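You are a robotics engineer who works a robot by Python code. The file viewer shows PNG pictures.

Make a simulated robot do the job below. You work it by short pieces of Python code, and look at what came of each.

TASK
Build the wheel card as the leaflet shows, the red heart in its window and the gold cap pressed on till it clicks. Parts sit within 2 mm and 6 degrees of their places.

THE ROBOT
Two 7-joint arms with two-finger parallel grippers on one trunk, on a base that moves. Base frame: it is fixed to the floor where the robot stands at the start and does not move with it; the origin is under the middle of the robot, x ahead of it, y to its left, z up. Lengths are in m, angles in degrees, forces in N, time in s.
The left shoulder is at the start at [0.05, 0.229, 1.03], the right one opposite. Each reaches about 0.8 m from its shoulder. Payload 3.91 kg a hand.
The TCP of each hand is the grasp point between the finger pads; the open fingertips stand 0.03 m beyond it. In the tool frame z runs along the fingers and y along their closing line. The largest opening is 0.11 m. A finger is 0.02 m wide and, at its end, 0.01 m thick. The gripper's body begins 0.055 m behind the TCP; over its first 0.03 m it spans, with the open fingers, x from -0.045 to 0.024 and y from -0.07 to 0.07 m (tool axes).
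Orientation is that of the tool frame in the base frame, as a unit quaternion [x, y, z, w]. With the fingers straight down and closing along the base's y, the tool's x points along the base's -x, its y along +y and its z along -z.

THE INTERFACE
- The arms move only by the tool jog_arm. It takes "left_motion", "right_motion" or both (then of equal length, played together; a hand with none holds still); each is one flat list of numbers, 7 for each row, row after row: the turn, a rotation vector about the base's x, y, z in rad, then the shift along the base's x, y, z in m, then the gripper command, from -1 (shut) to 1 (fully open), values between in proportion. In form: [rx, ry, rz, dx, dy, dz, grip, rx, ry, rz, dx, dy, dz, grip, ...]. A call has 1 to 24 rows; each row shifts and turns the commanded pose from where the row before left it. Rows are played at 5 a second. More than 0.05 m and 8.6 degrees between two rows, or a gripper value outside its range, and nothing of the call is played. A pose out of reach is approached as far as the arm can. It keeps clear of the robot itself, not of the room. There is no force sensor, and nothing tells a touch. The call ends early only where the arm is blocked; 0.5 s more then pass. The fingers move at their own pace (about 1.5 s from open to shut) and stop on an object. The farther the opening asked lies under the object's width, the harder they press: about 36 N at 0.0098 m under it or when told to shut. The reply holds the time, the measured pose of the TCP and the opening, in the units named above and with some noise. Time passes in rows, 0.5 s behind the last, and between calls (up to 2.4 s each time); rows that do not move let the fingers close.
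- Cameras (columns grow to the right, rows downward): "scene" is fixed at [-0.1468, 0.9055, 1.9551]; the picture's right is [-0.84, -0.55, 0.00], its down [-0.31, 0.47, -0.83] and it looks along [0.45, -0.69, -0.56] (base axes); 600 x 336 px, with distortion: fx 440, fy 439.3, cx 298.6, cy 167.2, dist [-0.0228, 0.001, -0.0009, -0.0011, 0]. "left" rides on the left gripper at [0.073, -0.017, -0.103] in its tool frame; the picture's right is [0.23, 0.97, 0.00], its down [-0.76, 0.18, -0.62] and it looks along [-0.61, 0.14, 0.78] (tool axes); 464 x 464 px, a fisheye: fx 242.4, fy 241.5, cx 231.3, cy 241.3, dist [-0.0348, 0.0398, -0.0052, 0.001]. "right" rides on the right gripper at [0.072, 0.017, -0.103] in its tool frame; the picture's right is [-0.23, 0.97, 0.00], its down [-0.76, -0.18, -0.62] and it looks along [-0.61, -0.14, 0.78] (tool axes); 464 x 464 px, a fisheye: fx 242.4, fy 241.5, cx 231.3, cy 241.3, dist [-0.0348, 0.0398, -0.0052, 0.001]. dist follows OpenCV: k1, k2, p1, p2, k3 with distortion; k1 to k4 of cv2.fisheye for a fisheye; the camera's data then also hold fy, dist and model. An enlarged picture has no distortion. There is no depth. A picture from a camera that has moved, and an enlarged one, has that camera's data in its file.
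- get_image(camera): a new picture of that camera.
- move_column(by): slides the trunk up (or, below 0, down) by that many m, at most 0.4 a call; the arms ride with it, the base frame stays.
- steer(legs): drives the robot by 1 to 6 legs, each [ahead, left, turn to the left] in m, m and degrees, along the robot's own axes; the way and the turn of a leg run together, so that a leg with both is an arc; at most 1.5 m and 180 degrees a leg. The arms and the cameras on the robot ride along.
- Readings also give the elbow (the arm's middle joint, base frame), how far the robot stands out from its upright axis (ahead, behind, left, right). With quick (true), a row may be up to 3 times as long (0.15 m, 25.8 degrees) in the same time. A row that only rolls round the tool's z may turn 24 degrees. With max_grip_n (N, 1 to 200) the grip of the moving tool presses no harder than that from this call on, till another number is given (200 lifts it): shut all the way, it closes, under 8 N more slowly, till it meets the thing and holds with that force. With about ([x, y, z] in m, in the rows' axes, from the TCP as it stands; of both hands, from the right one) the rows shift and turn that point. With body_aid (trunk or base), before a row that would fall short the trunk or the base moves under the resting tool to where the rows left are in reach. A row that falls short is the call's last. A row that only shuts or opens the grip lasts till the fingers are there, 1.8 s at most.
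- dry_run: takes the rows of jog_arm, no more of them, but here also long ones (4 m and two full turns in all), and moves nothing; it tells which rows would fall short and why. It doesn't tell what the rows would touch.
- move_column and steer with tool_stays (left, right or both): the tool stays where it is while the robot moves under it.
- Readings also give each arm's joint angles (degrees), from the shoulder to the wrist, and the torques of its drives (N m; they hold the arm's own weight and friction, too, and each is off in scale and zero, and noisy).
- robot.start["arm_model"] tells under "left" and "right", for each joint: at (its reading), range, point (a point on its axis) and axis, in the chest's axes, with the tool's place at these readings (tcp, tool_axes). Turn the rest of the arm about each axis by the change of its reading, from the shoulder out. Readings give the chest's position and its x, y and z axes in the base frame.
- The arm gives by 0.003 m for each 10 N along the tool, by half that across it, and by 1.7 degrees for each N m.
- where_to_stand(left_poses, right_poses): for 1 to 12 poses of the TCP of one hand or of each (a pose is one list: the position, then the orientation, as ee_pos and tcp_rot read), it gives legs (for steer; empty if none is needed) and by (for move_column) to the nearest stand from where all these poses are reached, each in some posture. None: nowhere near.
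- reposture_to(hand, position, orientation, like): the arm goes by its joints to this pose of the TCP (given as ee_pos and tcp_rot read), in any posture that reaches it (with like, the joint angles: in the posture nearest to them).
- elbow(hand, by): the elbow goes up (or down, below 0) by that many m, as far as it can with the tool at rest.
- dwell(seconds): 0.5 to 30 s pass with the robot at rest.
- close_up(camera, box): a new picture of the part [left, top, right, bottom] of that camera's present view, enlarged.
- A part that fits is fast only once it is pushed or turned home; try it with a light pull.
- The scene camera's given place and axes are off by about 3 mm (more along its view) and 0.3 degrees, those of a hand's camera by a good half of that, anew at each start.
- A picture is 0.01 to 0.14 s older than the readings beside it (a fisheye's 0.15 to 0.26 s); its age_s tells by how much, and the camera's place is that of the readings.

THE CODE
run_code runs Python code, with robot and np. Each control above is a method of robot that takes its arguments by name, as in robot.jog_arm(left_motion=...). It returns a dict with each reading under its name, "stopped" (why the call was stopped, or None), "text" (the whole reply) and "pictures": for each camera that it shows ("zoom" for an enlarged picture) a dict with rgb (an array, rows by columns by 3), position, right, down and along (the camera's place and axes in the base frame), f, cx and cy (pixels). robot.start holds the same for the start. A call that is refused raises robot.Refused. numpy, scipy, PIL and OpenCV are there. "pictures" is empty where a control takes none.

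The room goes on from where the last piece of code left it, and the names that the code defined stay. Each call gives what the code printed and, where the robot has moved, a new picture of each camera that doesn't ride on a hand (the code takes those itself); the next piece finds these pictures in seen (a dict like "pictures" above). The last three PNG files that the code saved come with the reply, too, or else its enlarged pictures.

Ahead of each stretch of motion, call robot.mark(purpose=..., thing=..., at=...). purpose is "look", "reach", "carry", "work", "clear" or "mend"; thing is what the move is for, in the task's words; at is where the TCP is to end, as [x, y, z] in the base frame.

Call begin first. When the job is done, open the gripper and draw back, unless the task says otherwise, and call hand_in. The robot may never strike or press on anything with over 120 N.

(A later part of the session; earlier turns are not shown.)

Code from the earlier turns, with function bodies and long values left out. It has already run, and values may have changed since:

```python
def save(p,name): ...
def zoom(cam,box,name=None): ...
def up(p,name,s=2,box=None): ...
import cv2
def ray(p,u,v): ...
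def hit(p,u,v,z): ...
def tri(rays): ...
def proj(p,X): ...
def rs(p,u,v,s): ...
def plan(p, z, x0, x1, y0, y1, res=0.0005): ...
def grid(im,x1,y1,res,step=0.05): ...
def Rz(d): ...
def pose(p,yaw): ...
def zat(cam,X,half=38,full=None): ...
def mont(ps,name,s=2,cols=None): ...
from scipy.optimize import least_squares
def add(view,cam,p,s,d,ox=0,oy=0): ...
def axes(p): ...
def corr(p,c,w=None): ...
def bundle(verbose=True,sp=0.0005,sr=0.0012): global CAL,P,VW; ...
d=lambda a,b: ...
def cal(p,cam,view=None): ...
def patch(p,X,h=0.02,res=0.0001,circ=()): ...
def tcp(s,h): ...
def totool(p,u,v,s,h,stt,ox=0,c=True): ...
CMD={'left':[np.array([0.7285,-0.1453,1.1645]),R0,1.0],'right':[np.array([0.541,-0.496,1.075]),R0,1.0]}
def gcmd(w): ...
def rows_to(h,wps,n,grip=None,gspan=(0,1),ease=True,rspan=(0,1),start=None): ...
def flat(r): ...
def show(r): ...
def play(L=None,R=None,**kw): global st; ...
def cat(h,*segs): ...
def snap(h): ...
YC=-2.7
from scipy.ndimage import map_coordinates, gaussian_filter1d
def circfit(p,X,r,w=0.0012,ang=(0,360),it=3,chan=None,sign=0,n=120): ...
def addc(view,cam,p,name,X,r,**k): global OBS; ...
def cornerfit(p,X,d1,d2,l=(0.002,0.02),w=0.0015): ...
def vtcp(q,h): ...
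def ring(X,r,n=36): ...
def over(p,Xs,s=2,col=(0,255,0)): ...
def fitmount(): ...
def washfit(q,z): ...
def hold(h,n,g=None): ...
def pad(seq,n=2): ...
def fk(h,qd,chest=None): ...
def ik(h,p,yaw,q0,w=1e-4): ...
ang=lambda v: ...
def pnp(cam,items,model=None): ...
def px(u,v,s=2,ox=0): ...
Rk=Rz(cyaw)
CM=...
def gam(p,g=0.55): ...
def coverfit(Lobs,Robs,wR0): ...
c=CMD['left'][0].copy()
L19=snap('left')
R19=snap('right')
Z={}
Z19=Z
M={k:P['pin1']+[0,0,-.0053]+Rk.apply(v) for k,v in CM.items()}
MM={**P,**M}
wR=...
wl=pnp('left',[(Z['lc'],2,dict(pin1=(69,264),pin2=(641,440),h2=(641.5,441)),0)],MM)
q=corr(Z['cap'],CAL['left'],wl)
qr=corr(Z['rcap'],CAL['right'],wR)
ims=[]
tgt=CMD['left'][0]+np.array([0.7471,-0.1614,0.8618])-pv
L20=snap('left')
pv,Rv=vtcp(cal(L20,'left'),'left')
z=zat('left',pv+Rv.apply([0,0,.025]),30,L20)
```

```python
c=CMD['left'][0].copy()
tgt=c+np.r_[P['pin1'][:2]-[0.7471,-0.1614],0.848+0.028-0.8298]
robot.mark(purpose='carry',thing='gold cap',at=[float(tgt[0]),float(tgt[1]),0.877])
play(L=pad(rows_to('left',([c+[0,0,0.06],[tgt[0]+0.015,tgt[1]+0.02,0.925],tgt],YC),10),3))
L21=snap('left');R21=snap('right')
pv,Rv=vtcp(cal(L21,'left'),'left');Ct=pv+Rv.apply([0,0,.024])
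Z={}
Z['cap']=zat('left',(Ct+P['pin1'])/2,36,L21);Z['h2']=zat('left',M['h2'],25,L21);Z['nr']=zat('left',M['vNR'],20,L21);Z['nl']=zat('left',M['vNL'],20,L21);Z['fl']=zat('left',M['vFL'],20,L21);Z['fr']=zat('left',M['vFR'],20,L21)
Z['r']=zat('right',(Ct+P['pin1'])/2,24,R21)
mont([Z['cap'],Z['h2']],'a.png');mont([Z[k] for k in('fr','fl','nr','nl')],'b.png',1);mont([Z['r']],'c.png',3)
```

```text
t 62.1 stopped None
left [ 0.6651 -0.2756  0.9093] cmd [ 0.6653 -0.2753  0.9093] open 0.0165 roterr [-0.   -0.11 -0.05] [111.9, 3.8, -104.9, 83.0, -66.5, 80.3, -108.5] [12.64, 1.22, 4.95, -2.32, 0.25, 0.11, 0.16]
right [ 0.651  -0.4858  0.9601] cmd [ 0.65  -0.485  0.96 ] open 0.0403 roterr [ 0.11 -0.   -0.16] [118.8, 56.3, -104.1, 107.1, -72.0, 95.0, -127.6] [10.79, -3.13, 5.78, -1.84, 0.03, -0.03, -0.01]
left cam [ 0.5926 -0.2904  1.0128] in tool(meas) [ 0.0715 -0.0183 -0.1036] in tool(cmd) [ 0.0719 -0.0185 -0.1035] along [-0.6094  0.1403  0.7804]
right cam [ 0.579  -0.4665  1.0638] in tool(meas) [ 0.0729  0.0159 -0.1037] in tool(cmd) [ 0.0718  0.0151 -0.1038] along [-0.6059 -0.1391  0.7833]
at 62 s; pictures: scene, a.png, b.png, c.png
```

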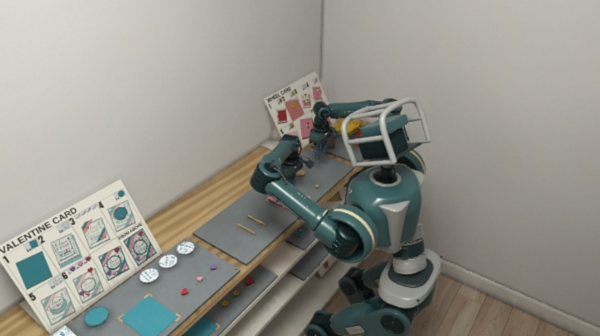

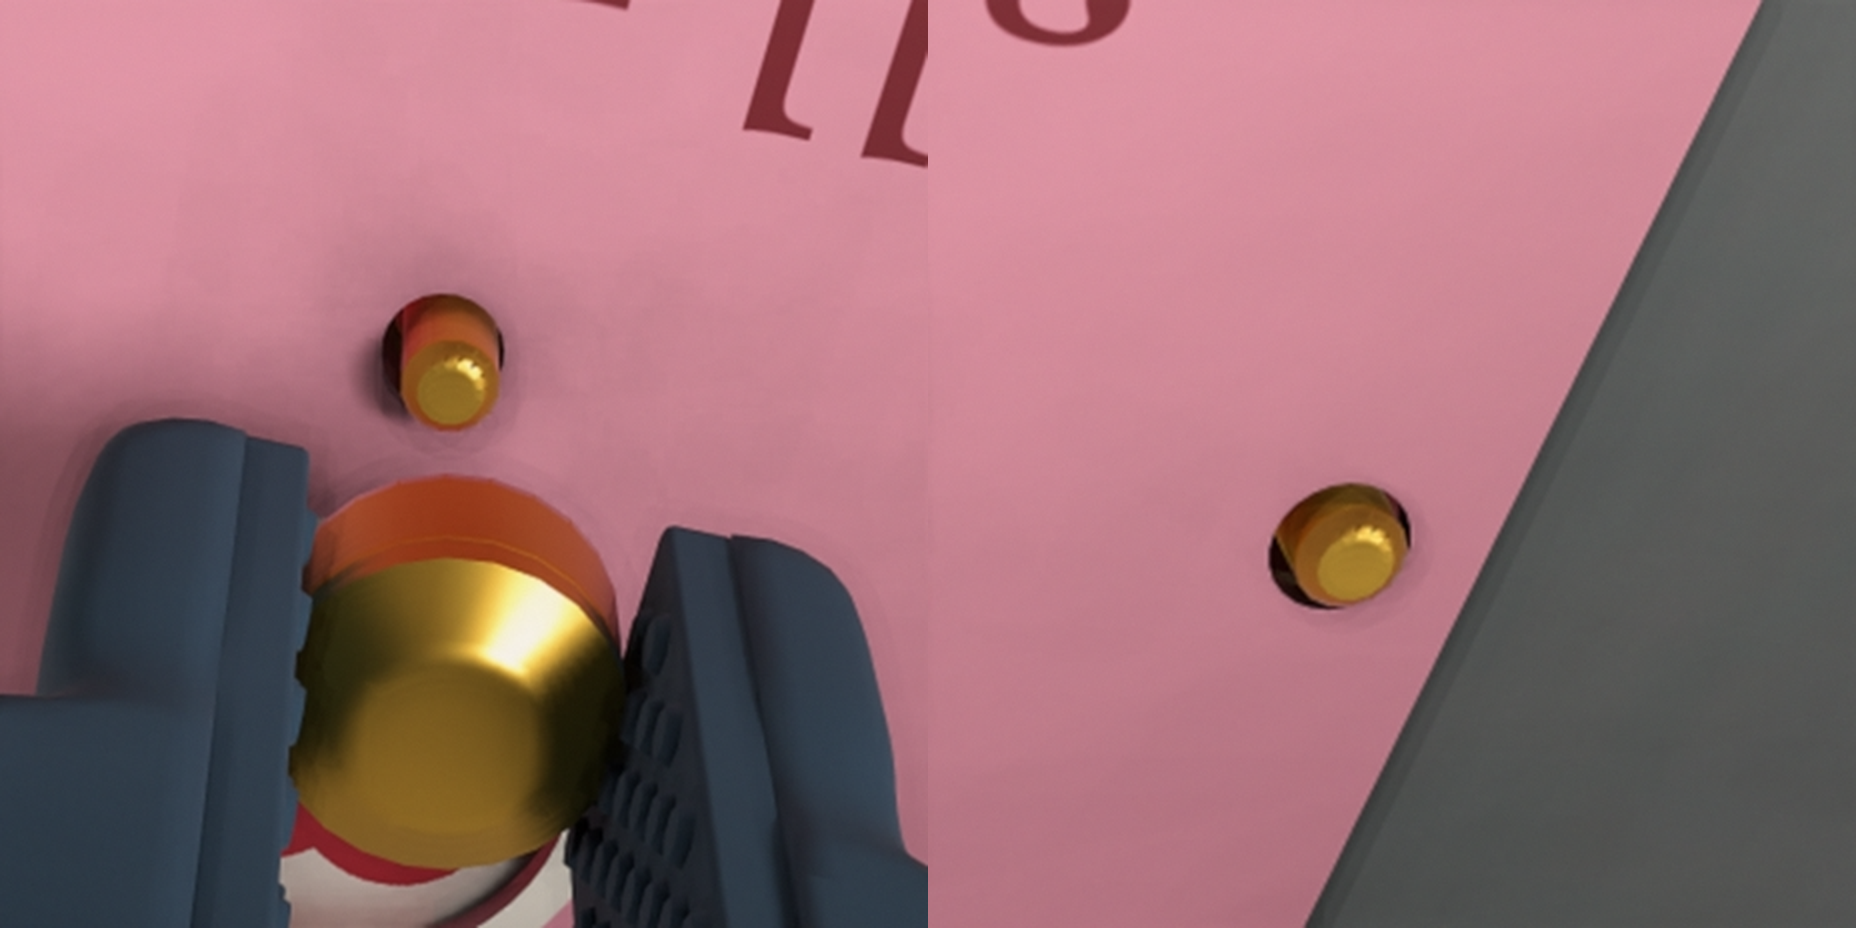

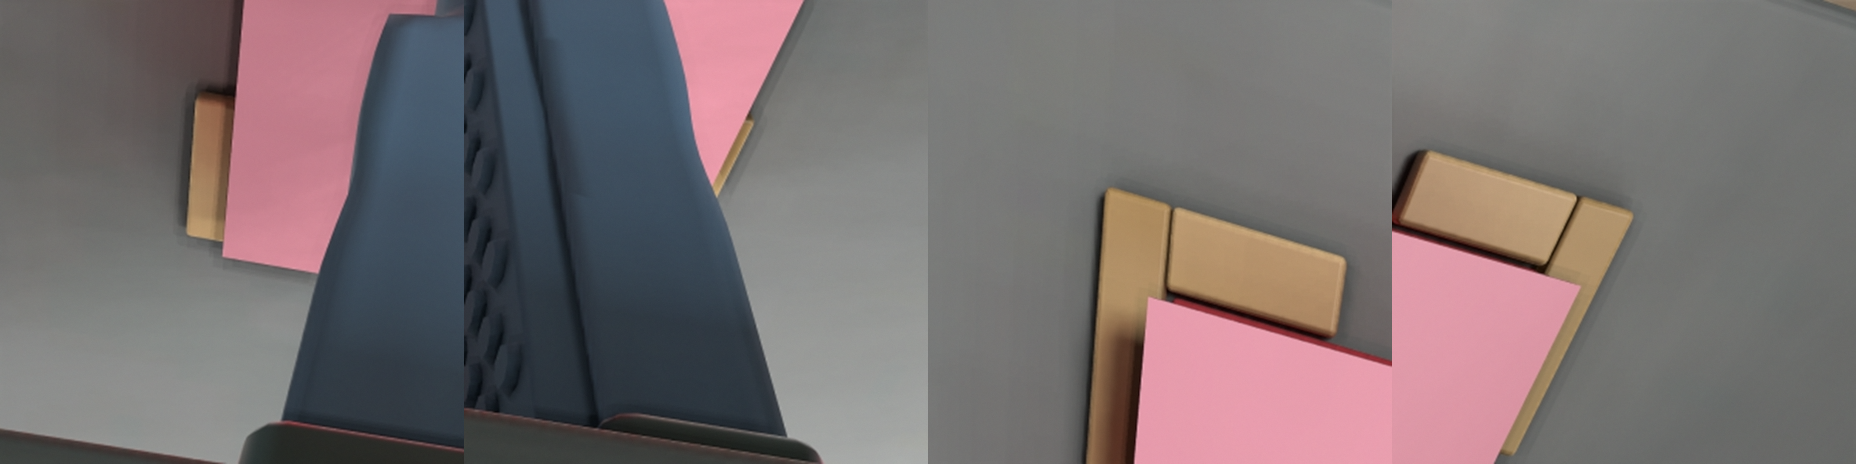

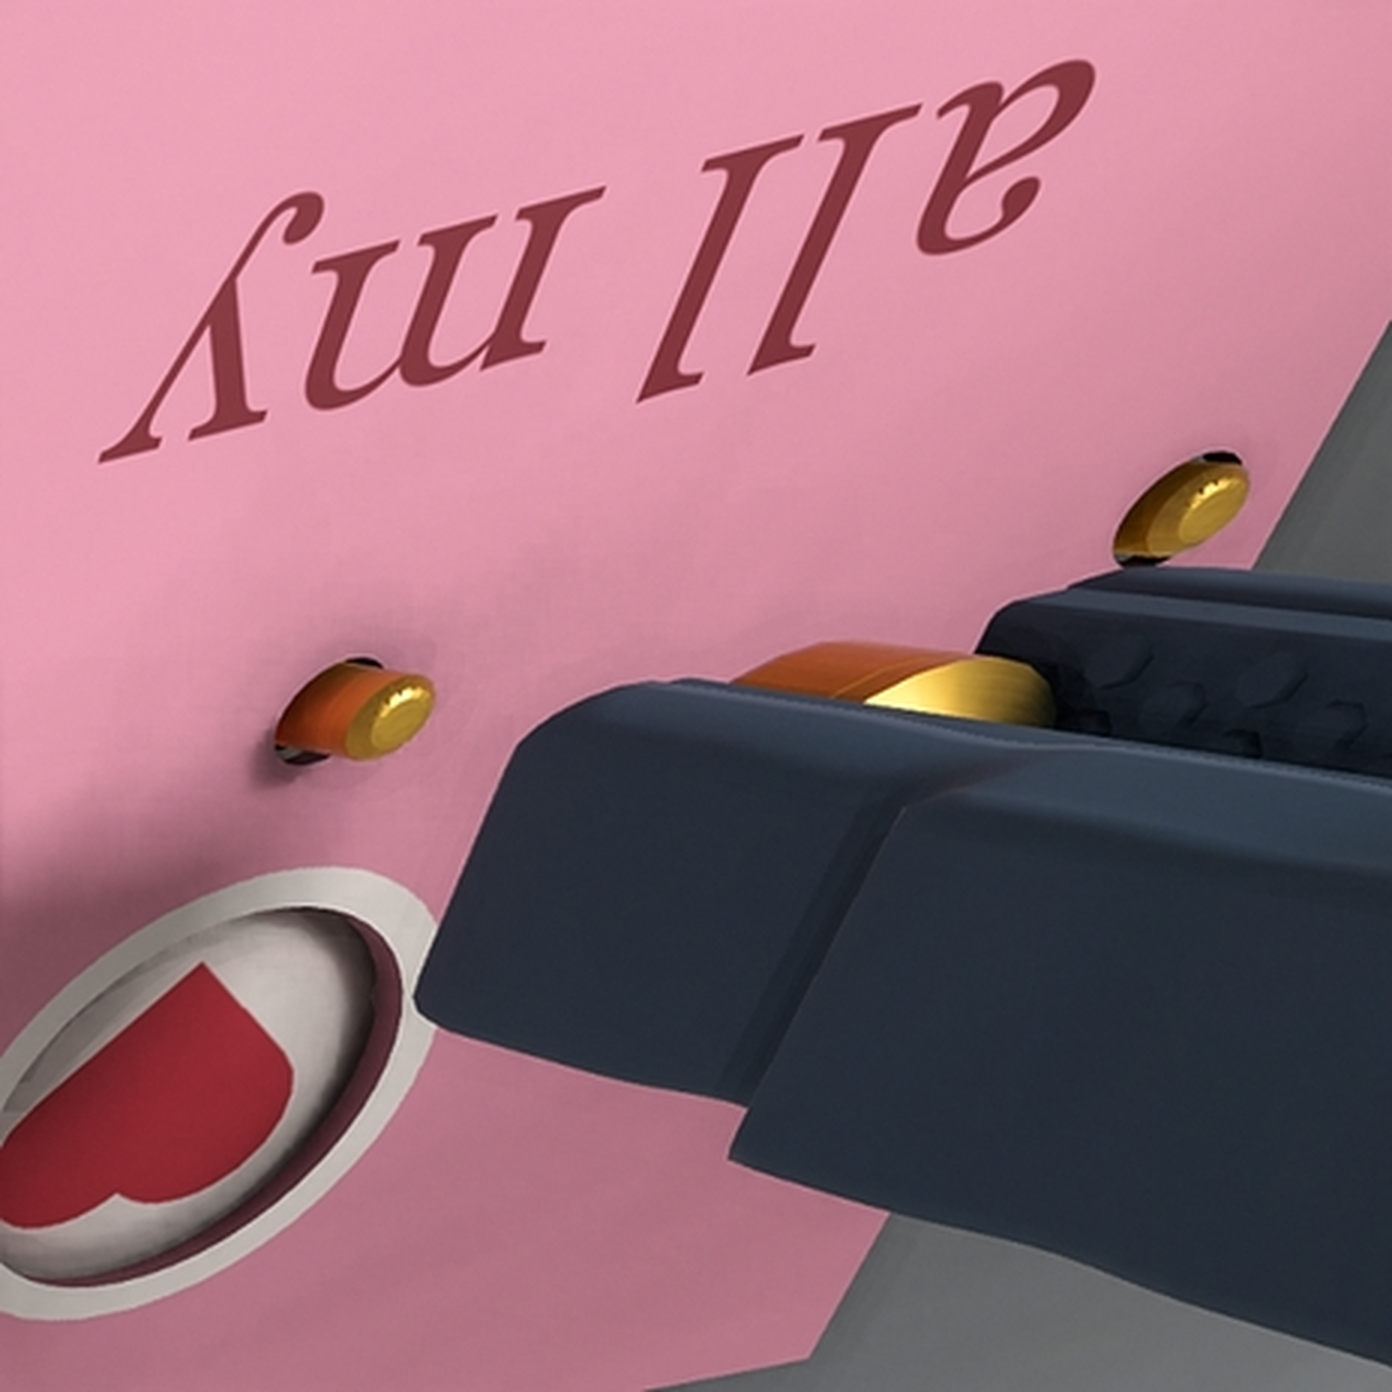

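```python
t,R_,x=coverfit([(Z['cap'],2,dict(h1=(443,352),pin1=(450,393)),0),(Z['h2'],2,dict(h2=(1340,546),pin2=(1355,566)),928),(Z['fr'],1,dict(vFR=(223,257)),0),(Z['nr'],1,dict(vNR=(1149,297),jNR=(1105,187)),928),(Z['nl'],1,dict(vNL=(1581,287),jNL=(1634,212)),1392)],
 [(Z['r'],3,dict(pin1=(400,721),pin2=(1211,511),h2=(1180,508),vFL=(808,1358)),0),(Z19['r'],2,dict(vNR=(1176,130),vFR=(1002,835),cNR=(1137,136)),928)],wR)
M={k:t+R_.apply(v) for k,v in CM.items()};MM={**P,**M};wR=x[12:18];wl=x[6:12]
q=corr(Z['cap'],CAL['left'],wl);qr=corr(Z['r'],CAL['right'],wR);pv,Rv=vtcp(q,'left');print('vtcp',pv,np.degrees((Rv*CMD['left'][1].inv()).as_rotvec()))
for nm,(u,v) in dict(l1=(742,130),l2=(861,157)).items(): MM[nm]=hit(q,*px(u,v),t[2]);print(nm,MM[nm],hit(qr,*px(*dict(l1=(637,404),l2=(747,376))[nm],3),t[2]))
def capfit(q,zc):
    near=[hit(q,*px(u,v),zc) for u,v in CAPPX];xy=np.array(near)[:,:2]
    s=least_squares(lambda c:np.linalg.norm(xy-c[:2],axis=1)-c[2],np.r_[xy.mean(0),.009]);return np.r_[s.x[:2],zc],s.x[2]
CAPPX=[(452,558),(494,562),(533,575),(568,598),(595,626),(411,562),(374,574),(447,869),(485,866),(520,857),(408,865),(372,853),(340,834)]
ims=[];imr=[]
for dz in (.0225,.0235,.0245):
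    Xc,rr=capfit(q,pv[2]-dz);print(dz,Xc,rr,'pin-cap',(P['pin1']-Xc)*1000,Rv.inv().apply(Xc-pv))
    ov=[ring(Xc,.009,48),ring(Xc-[0,0,.009],.009,48),ring(P['pin1'],.002,12)]
    ims.append(over(q,ov,2)[300:900,150:750]);imr.append(over(qr,ov,4)[700:1150,900:1500])
mont(ims+imr,'a.png',1,3)
```

```text
res [ 0.2  0.2  0.2  0.8  0.1  0.8 -0.5 -0.6 -0.6 -0.3  0.1  0.3  0.6 -0.2
 -0.  -0.7 -0.1 -0.2 -0.  -0.5 -0.3 -0.6 -1.   0.5  1.3 -1.3  0.7 -0.1
 -1.2 -0.3 -0.2  2.7]
left corr [-0.9349  0.9523 -0.7808] [ 0.0239  0.0248 -0.0396]
h1-pin1 [-0.0938 -0.4262 -5.619 ] h2-pin2 [ 0.0111 -0.3081 -1.8838] rot [ 0.0246 -0.0661  0.0323]
vtcp [ 0.6645 -0.2759  0.9088] [ 0.0072 -0.0823 -0.1354]
l1 [ 0.6476 -0.2613  0.8424] [ 0.6478 -0.2613  0.8424]
l2 [ 0.648  -0.254   0.8424] [ 0.6481 -0.2541  0.8424]
0.0225 [ 0.6639 -0.2759  0.8863] 0.00888815694252348 pin-cap [  0.479    0.2433 -38.2826] [ 0.0006 -0.      0.0225]
0.0235 [ 0.6645 -0.2757  0.8853] 0.008959465371113343 pin-cap [ -0.1138   0.1316 -37.2826] [-0.      0.0001  0.0235]
0.0245 [ 0.6651 -0.2756  0.8843] 0.00903077379970432 pin-cap [ -0.7066   0.0199 -36.2826] [-0.0006  0.0003  0.0245]
at 62 s; pictures: a.png
```

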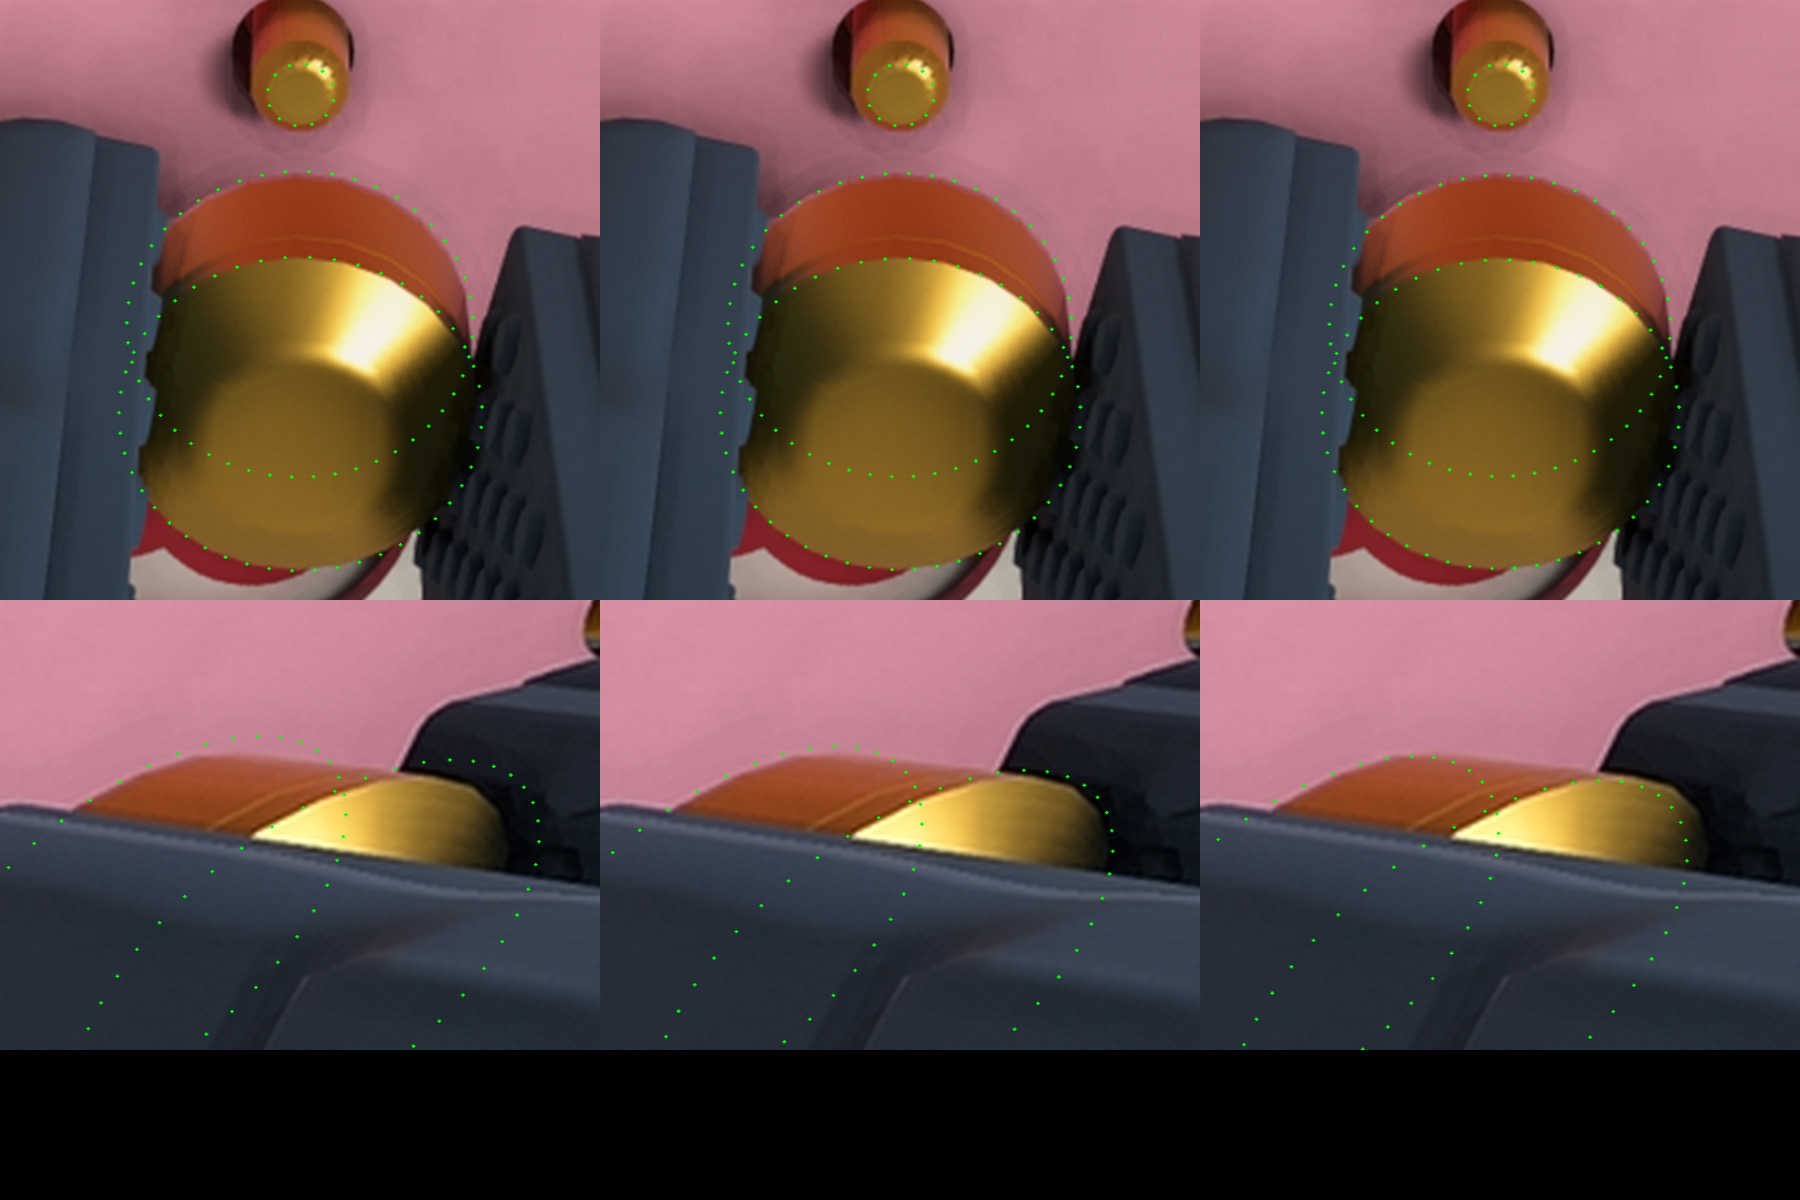

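```python
Xc,rr=capfit(q,pv[2]-.0238);Ctool=Rv.inv().apply(Xc+[0.00015,0,0]-pv);print(Ctool)
tgt=CMD['left'][0]+[-0.0004,0.0001,-0.0262]
play(L=pad(rows_to('left',([tgt],YC),6),2))
L22=snap('left');R22=snap('right')
pv,Rv=vtcp(corr(L22,CAL['left'],wl),'left');Ct=pv+Rv.apply(Ctool)
Z={}
Z['cap']=zat('left',Ct+[-0.012,0.005,-0.005],44,L22);Z['h2']=zat('left',M['h2'],25,L22);Z['nr']=zat('left',M['vNR'],20,L22);Z['nl']=zat('left',M['vNL'],20,L22);Z['fr']=zat('left',M['vFR'],20,L22)
Z['r']=zat('right',P['pin1']+[0,0.015,0.005],24,R22)
mont([Z['cap'],Z['h2']],'a.png');mont([Z[k] for k in('fr','nr','nl')],'b.png',1);mont([Z['r']],'c.png',3)
```

```text
[-0.0003  0.0002  0.0238]
t 63.8 stopped None
left [ 0.6654 -0.2758  0.8834] cmd [ 0.6649 -0.2752  0.8831] open 0.0165 roterr [ 0.11 -0.23 -0.05] [110.3, 3.4, -107.3, 83.9, -67.7, 77.1, -107.9] [12.59, 0.58, 5.18, -2.28, 0.23, 0.09, 0.15]
right [ 0.651  -0.4858  0.9602] cmd [ 0.65  -0.485  0.96 ] open 0.0403 roterr [ 0.11 -0.   -0.16] [118.8, 56.3, -104.0, 107.0, -71.9, 95.1, -127.6] [10.6, -3.41, 5.76, -1.83, 0.02, -0.01, -0.01]
left cam [ 0.5914 -0.2888  0.9857] in tool(meas) [ 0.0729 -0.0163 -0.1026] in tool(cmd) [ 0.0728 -0.017  -0.1026] along [-0.6096  0.1409  0.7801]
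right cam [ 0.579  -0.4665  1.0639] in tool(meas) [ 0.0729  0.0159 -0.1037] in tool(cmd) [ 0.0718  0.0151 -0.1039] along [-0.6059 -0.1391  0.7833]
at 64 s; pictures: scene, a.png, b.png, c.png
```

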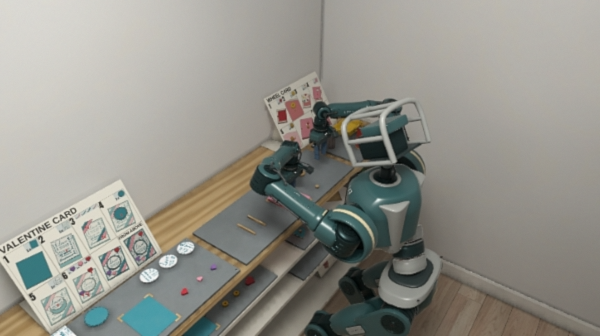

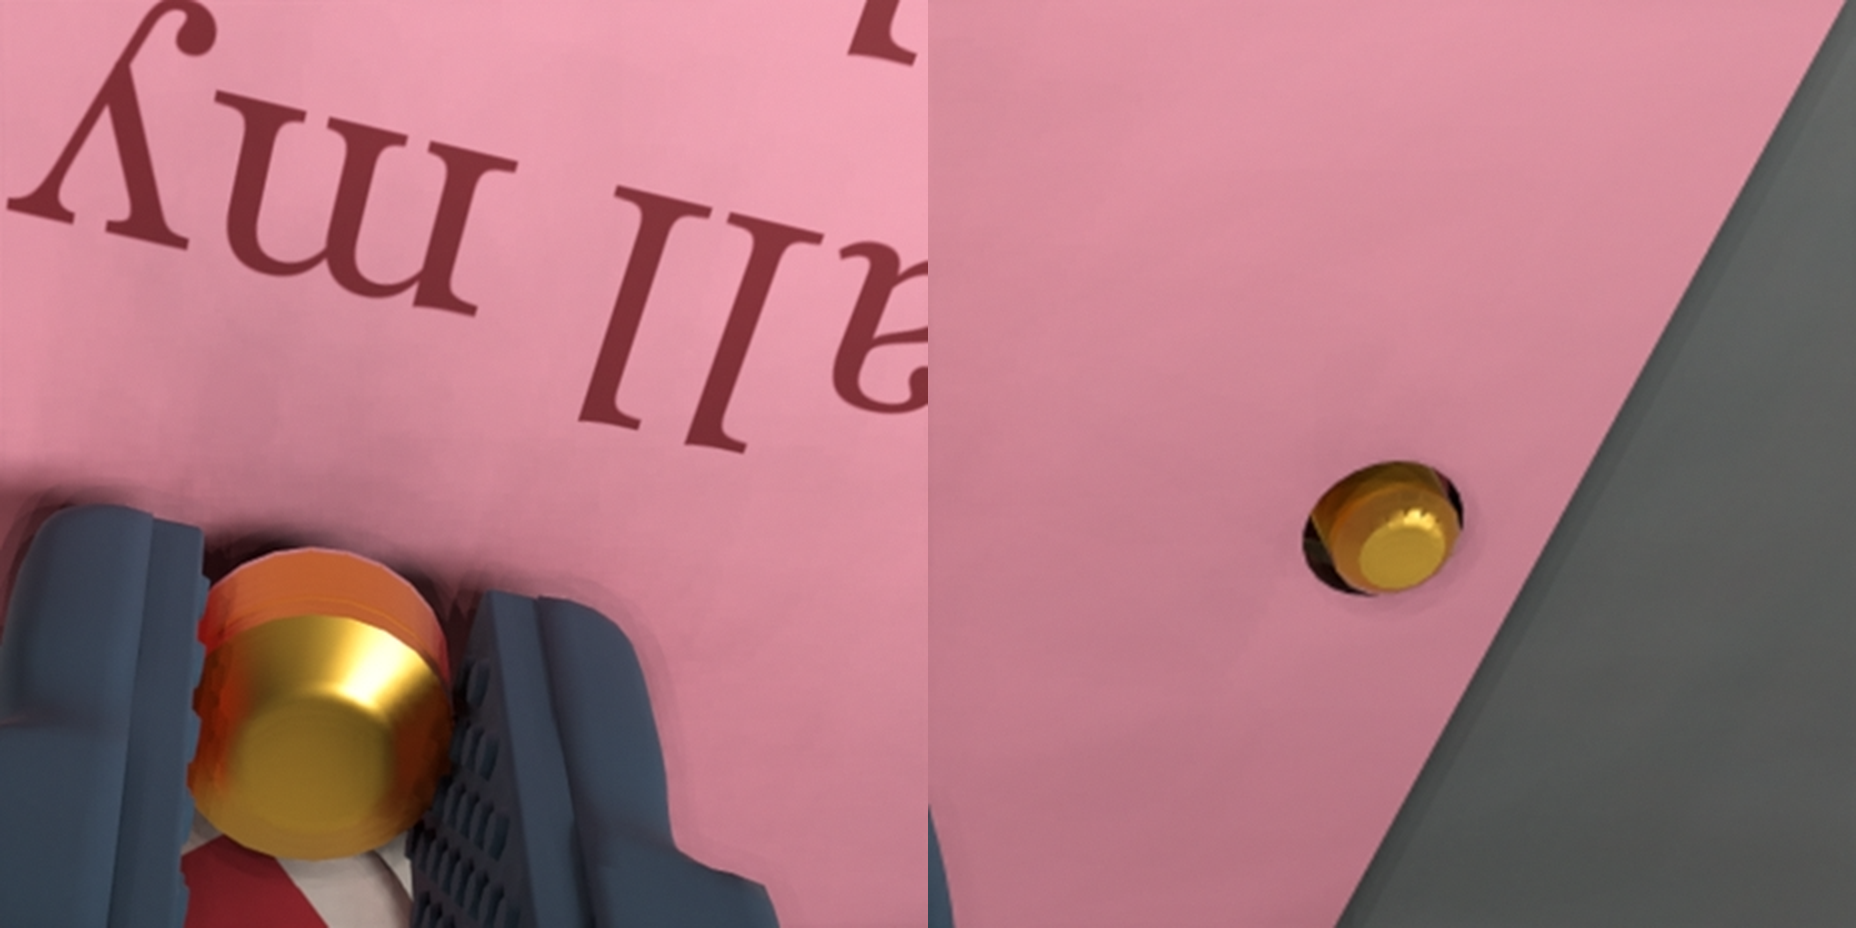

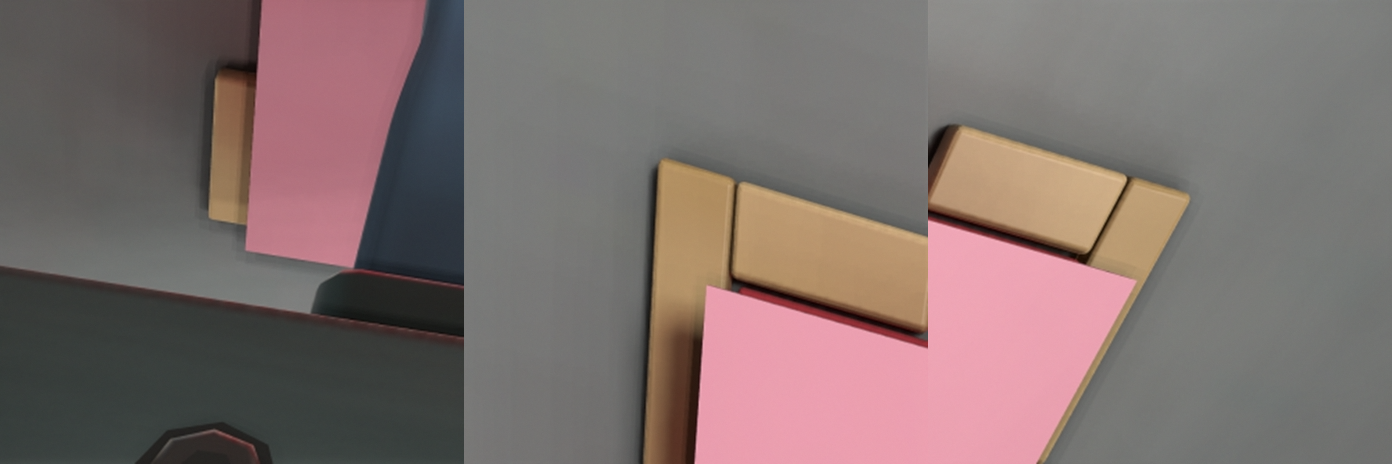

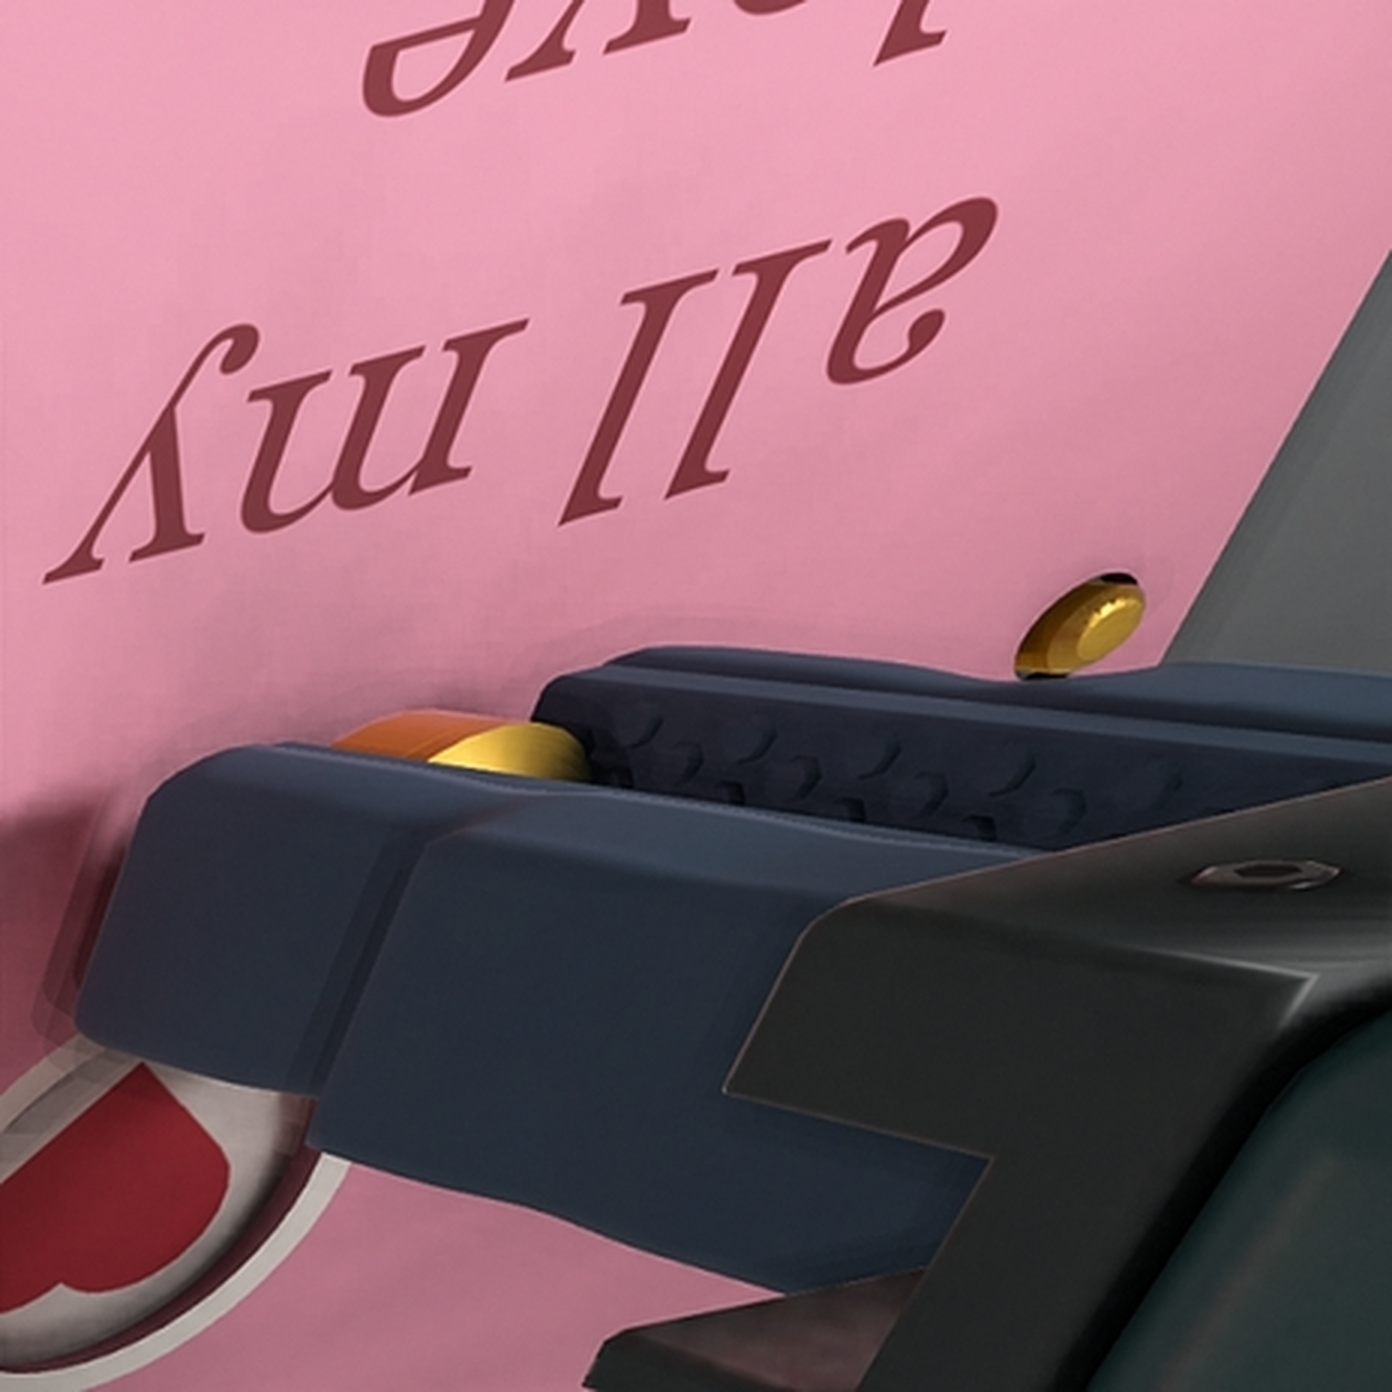

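```python
wl=pnp('left',[(Z['cap'],2,dict(l1=(578,421),l2=(684,445)),0),(Z['h2'],2,dict(h2=(1383,528),pin2=(1402,556)),928),(Z['fr'],1,dict(vFR=(246,250)),0),(Z['nr'],1,dict(vNR=(707,285)),464),(Z['nl'],1,dict(vNL=(1136,281)),928)],MM)
q=corr(Z['cap'],CAL['left'],wl);qr=corr(Z['r'],CAL['right'],wR);pv,Rv=vtcp(q,'left');Ct=pv+Rv.apply(Ctool)
print('vtcp',pv,np.degrees((Rv*CMD['left'][1].inv()).as_rotvec()),'pin-cap',(P['pin1']-Ct)*1000)
print(hit(qr,*px(558,525,3),t[2])-MM['l1'])
ov=[ring(Ct,.009,48),ring(Ct-[0,0,.009],.009,48),np.array([MM['l1'],MM['l2'],P['pin2']])]
mont([over(q,ov,3)[700:1350,150:800],over(qr,ov,5)[950:1600,450:1100]],'a.png',1)
# flat template of the cover for later pose fits
TPL=dict(q=q,wl=wl)
Z22=Z
```

```text
pnp [ 0.3426 -0.3262 -0.0567] [-0.008   0.0433 -0.1288] res [-0.3  0.2  0.2 -0.1  0.   0.9 -1.1 -2.2 -0.5 -0.1  0.2  0.7  0.8 -0.4]
vtcp [ 0.6646 -0.2756  0.8824] [-0.0502 -0.0956 -0.1329] pin-cap [ -0.5488  -0.0974 -10.6092]
[-0.0001  0.      0.    ]
at 64 s; pictures: a.png
```

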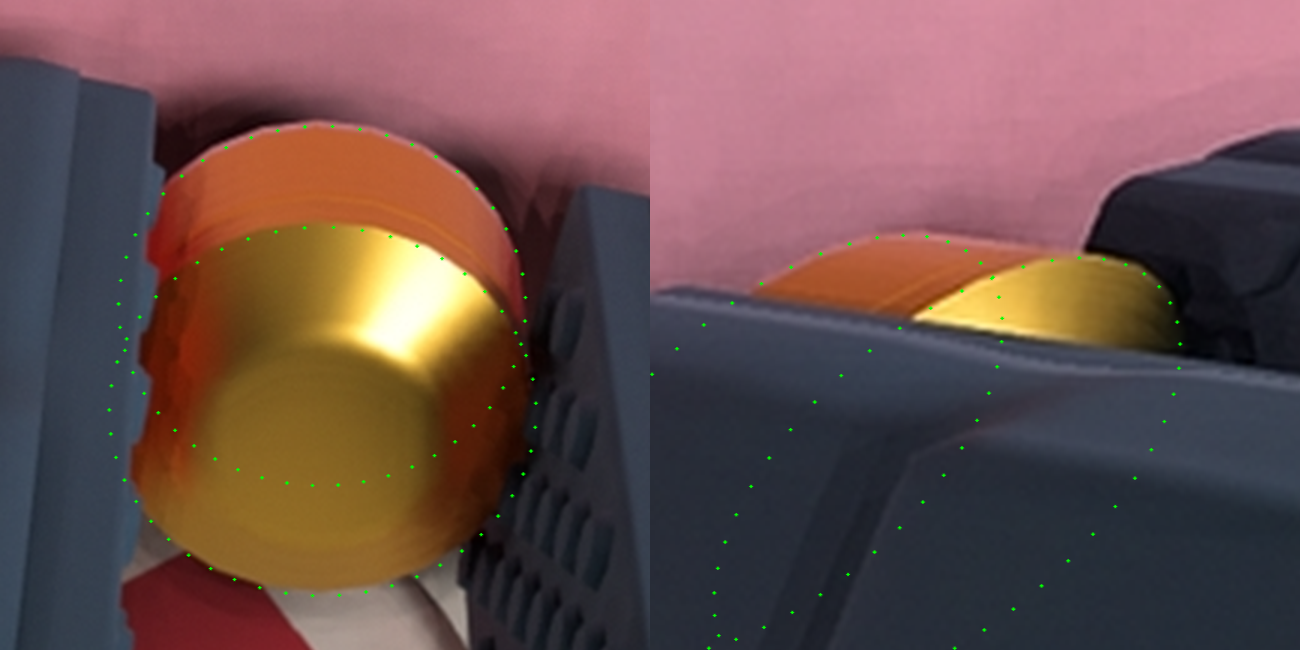

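```python
LET=np.r_[P['pin1'][:2]+[-0.032,0.012],t[2]]
zt=corr(zat('left',LET,75,L22),CAL['left'],wl)
gx,gy=np.meshgrid(np.arange(-0.056,-0.0155,0.0004),np.arange(-0.026,0.05,0.0004));GP=np.c_[t+Rk.apply(np.c_[gx.ravel(),gy.ravel(),0*gx.ravel()])]
def samp(p,X,sig):
    g=p['rgb'][...,1].astype(np.float32);g=cv2.GaussianBlur(g,(0,0),sig)/cv2.GaussianBlur(g,(0,0),25)
    return g
def track(p,w0=None):
    w=np.zeros(6) if w0 is None else w0.copy()
    for sig in (6,2.5,1):
        T=samp(zt,GP,sig);uv=proj(zt,GP);tv=map_coordinates(T,[uv[:,1],uv[:,0]],order=1,mode='nearest');I=samp(p,GP,sig)
        def f(w):
            uv=proj(corr(p,CAL['left'],w),GP);v=map_coordinates(I,[uv[:,1],uv[:,0]],order=1,mode='nearest')
            return np.r_[((v-v.mean())/v.std()-(tv-tv.mean())/tv.std())*0.5,w[3:]/.003]
        s=least_squares(f,w,x_scale=.001,diff_step=None,jac='3-point' if False else '2-point');w=s.x
    return w,np.sqrt(np.mean(s.fun[:-3]**2))
def look():
    global Lx,Rx
    Lx=snap('left');Rx=snap('right')
    w,e=track(zat('left',LET,75,Lx));z=zat('left',P['pin1']+[0,0,.004],30,Lx);q=corr(z,CAL['left'],w);pv,Rv=vtcp(q,'left');Ct=pv+Rv.apply(Ctool)
    print('fit %.3f'%e,'vtcp',pv,np.degrees((Rv*CMD['left'][1].inv()).as_rotvec()).round(2),'cap-pin xy',(Ct-P['pin1'])[:2]*1000,'cap bottom over cover mm %.2f'%((Ct[2]-.009-t[2])*1000),'cmd-vtcp z %.2f'%((CMD['left'][0][2]-pv[2])*1000))
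    qr=corr(zat('right',P['pin1']+[0,0.015,0.005],24,Rx),CAL['right'],wR)
    ov=[ring(Ct,.009,48),ring(Ct-[0,0,.009],.009,48),np.array([MM['l1'],MM['l2'],P['pin2']])]
    mont([over(q,ov,2),over(qr,ov,4)[600:1528,100:1028]],'a.png',1)
    return pv,Ct
c=CMD['left'][0].copy();a=c+[-0.0004,0,-0.0005];b=a+[0,0,-0.0067];tgt=b+[0,0,-0.003]
robot.mark(purpose='work',thing='gold cap',at=list(map(float,b)))
play(L=pad(cat('left',((([a],YC),1),{}),((([tgt],YC),7),dict(ease=False))),2))
pv,Ct=look()
```

```text
t 65.9 stopped None
left [ 0.6641 -0.2767  0.8766] cmd [ 0.6645 -0.2752  0.8729] open 0.0165 roterr [-0.01 -0.34  0.06] [109.7, 3.3, -107.7, 84.1, -68.4, 76.5, -107.6] [9.61, -0.78, 2.86, -1.28, 0.22, -0.09, 0.17]
right [ 0.6506 -0.486   0.9605] cmd [ 0.65  -0.485  0.96 ] open 0.0403 roterr [ 0.11 -0.   -0.16] [118.8, 56.3, -104.0, 107.0, -71.9, 95.1, -127.6] [10.64, -3.13, 5.79, -1.88, 0.04, 0.0, -0.01]
left cam [ 0.5914 -0.2896  0.9788] in tool(meas) [ 0.0714 -0.0162 -0.1026] in tool(cmd) [ 0.0724 -0.0178 -0.1059] along [-0.6102  0.1388  0.7799]
right cam [ 0.5791 -0.4657  1.0643] in tool(meas) [ 0.0724  0.0169 -0.1038] in tool(cmd) [ 0.0717  0.0159 -0.1043] along [-0.6077 -0.1396  0.7818]
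fit 0.027 vtcp [ 0.6641 -0.276   0.876 ] [-0.13 -0.17 -0.1 ] cap-pin xy [ 0.0538 -0.3149] cap bottom over cover mm 0.81 cmd-vtcp z -3.09
at 66 s; pictures: scene, a.png
```

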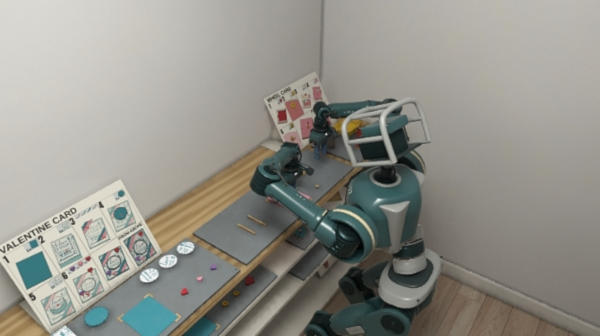

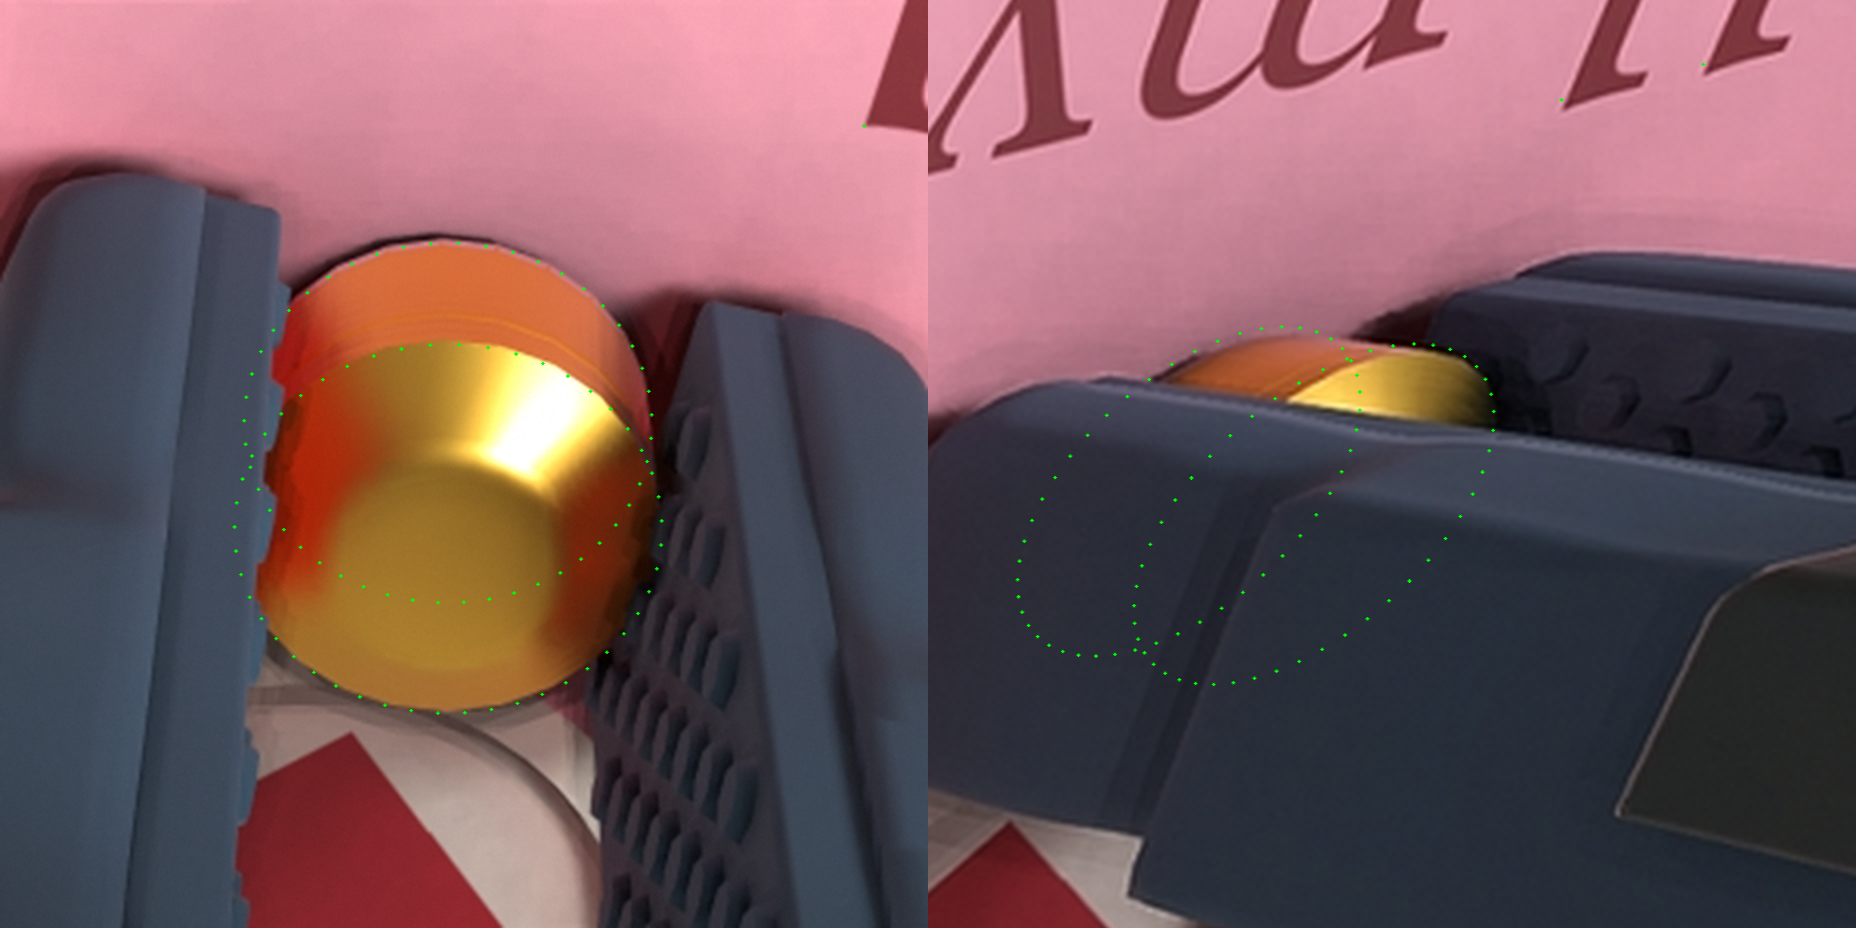

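```python
tgt=CMD['left'][0]+[0,0.0002,-0.007]
play(L=pad(rows_to('left',([tgt],YC),5,ease=False),2))
pv,Ct=look()
```

```text
t 67.4 stopped None
left [ 0.6631 -0.2757  0.8743] cmd [ 0.6645 -0.275   0.8659] open 0.0166 roterr [-0.24 -0.34 -0.16] [109.4, 3.3, -107.7, 84.1, -68.7, 76.2, -107.5] [5.1, -1.75, 0.28, -0.48, 0.14, -0.54, 0.21]
right [ 0.6505 -0.4854  0.9617] cmd [ 0.65  -0.485  0.96 ] open 0.0403 roterr [ 0.11 -0.12 -0.16] [118.8, 56.3, -104.0, 107.0, -71.9, 95.1, -127.6] [10.87, -3.24, 5.81, -1.95, 0.03, 0.01, -0.01]
left cam [ 0.5915 -0.2889  0.9767] in tool(meas) [ 0.0702 -0.0172 -0.1028] in tool(cmd) [ 0.0723 -0.0173 -0.1108] along [-0.6122  0.1395  0.7784]
right cam [ 0.5792 -0.4664  1.0632] in tool(meas) [ 0.072   0.0156 -0.1016] in tool(cmd) [ 0.0716  0.0152 -0.1032] along [-0.6071 -0.1404  0.7822]
fit 0.030 vtcp [ 0.6641 -0.2755  0.8746] [-0.2  -0.33 -0.11] cap-pin xy [0.1446 0.1263] cap bottom over cover mm -0.58 cmd-vtcp z -8.70
at 67 s; pictures: scene, a.png
```

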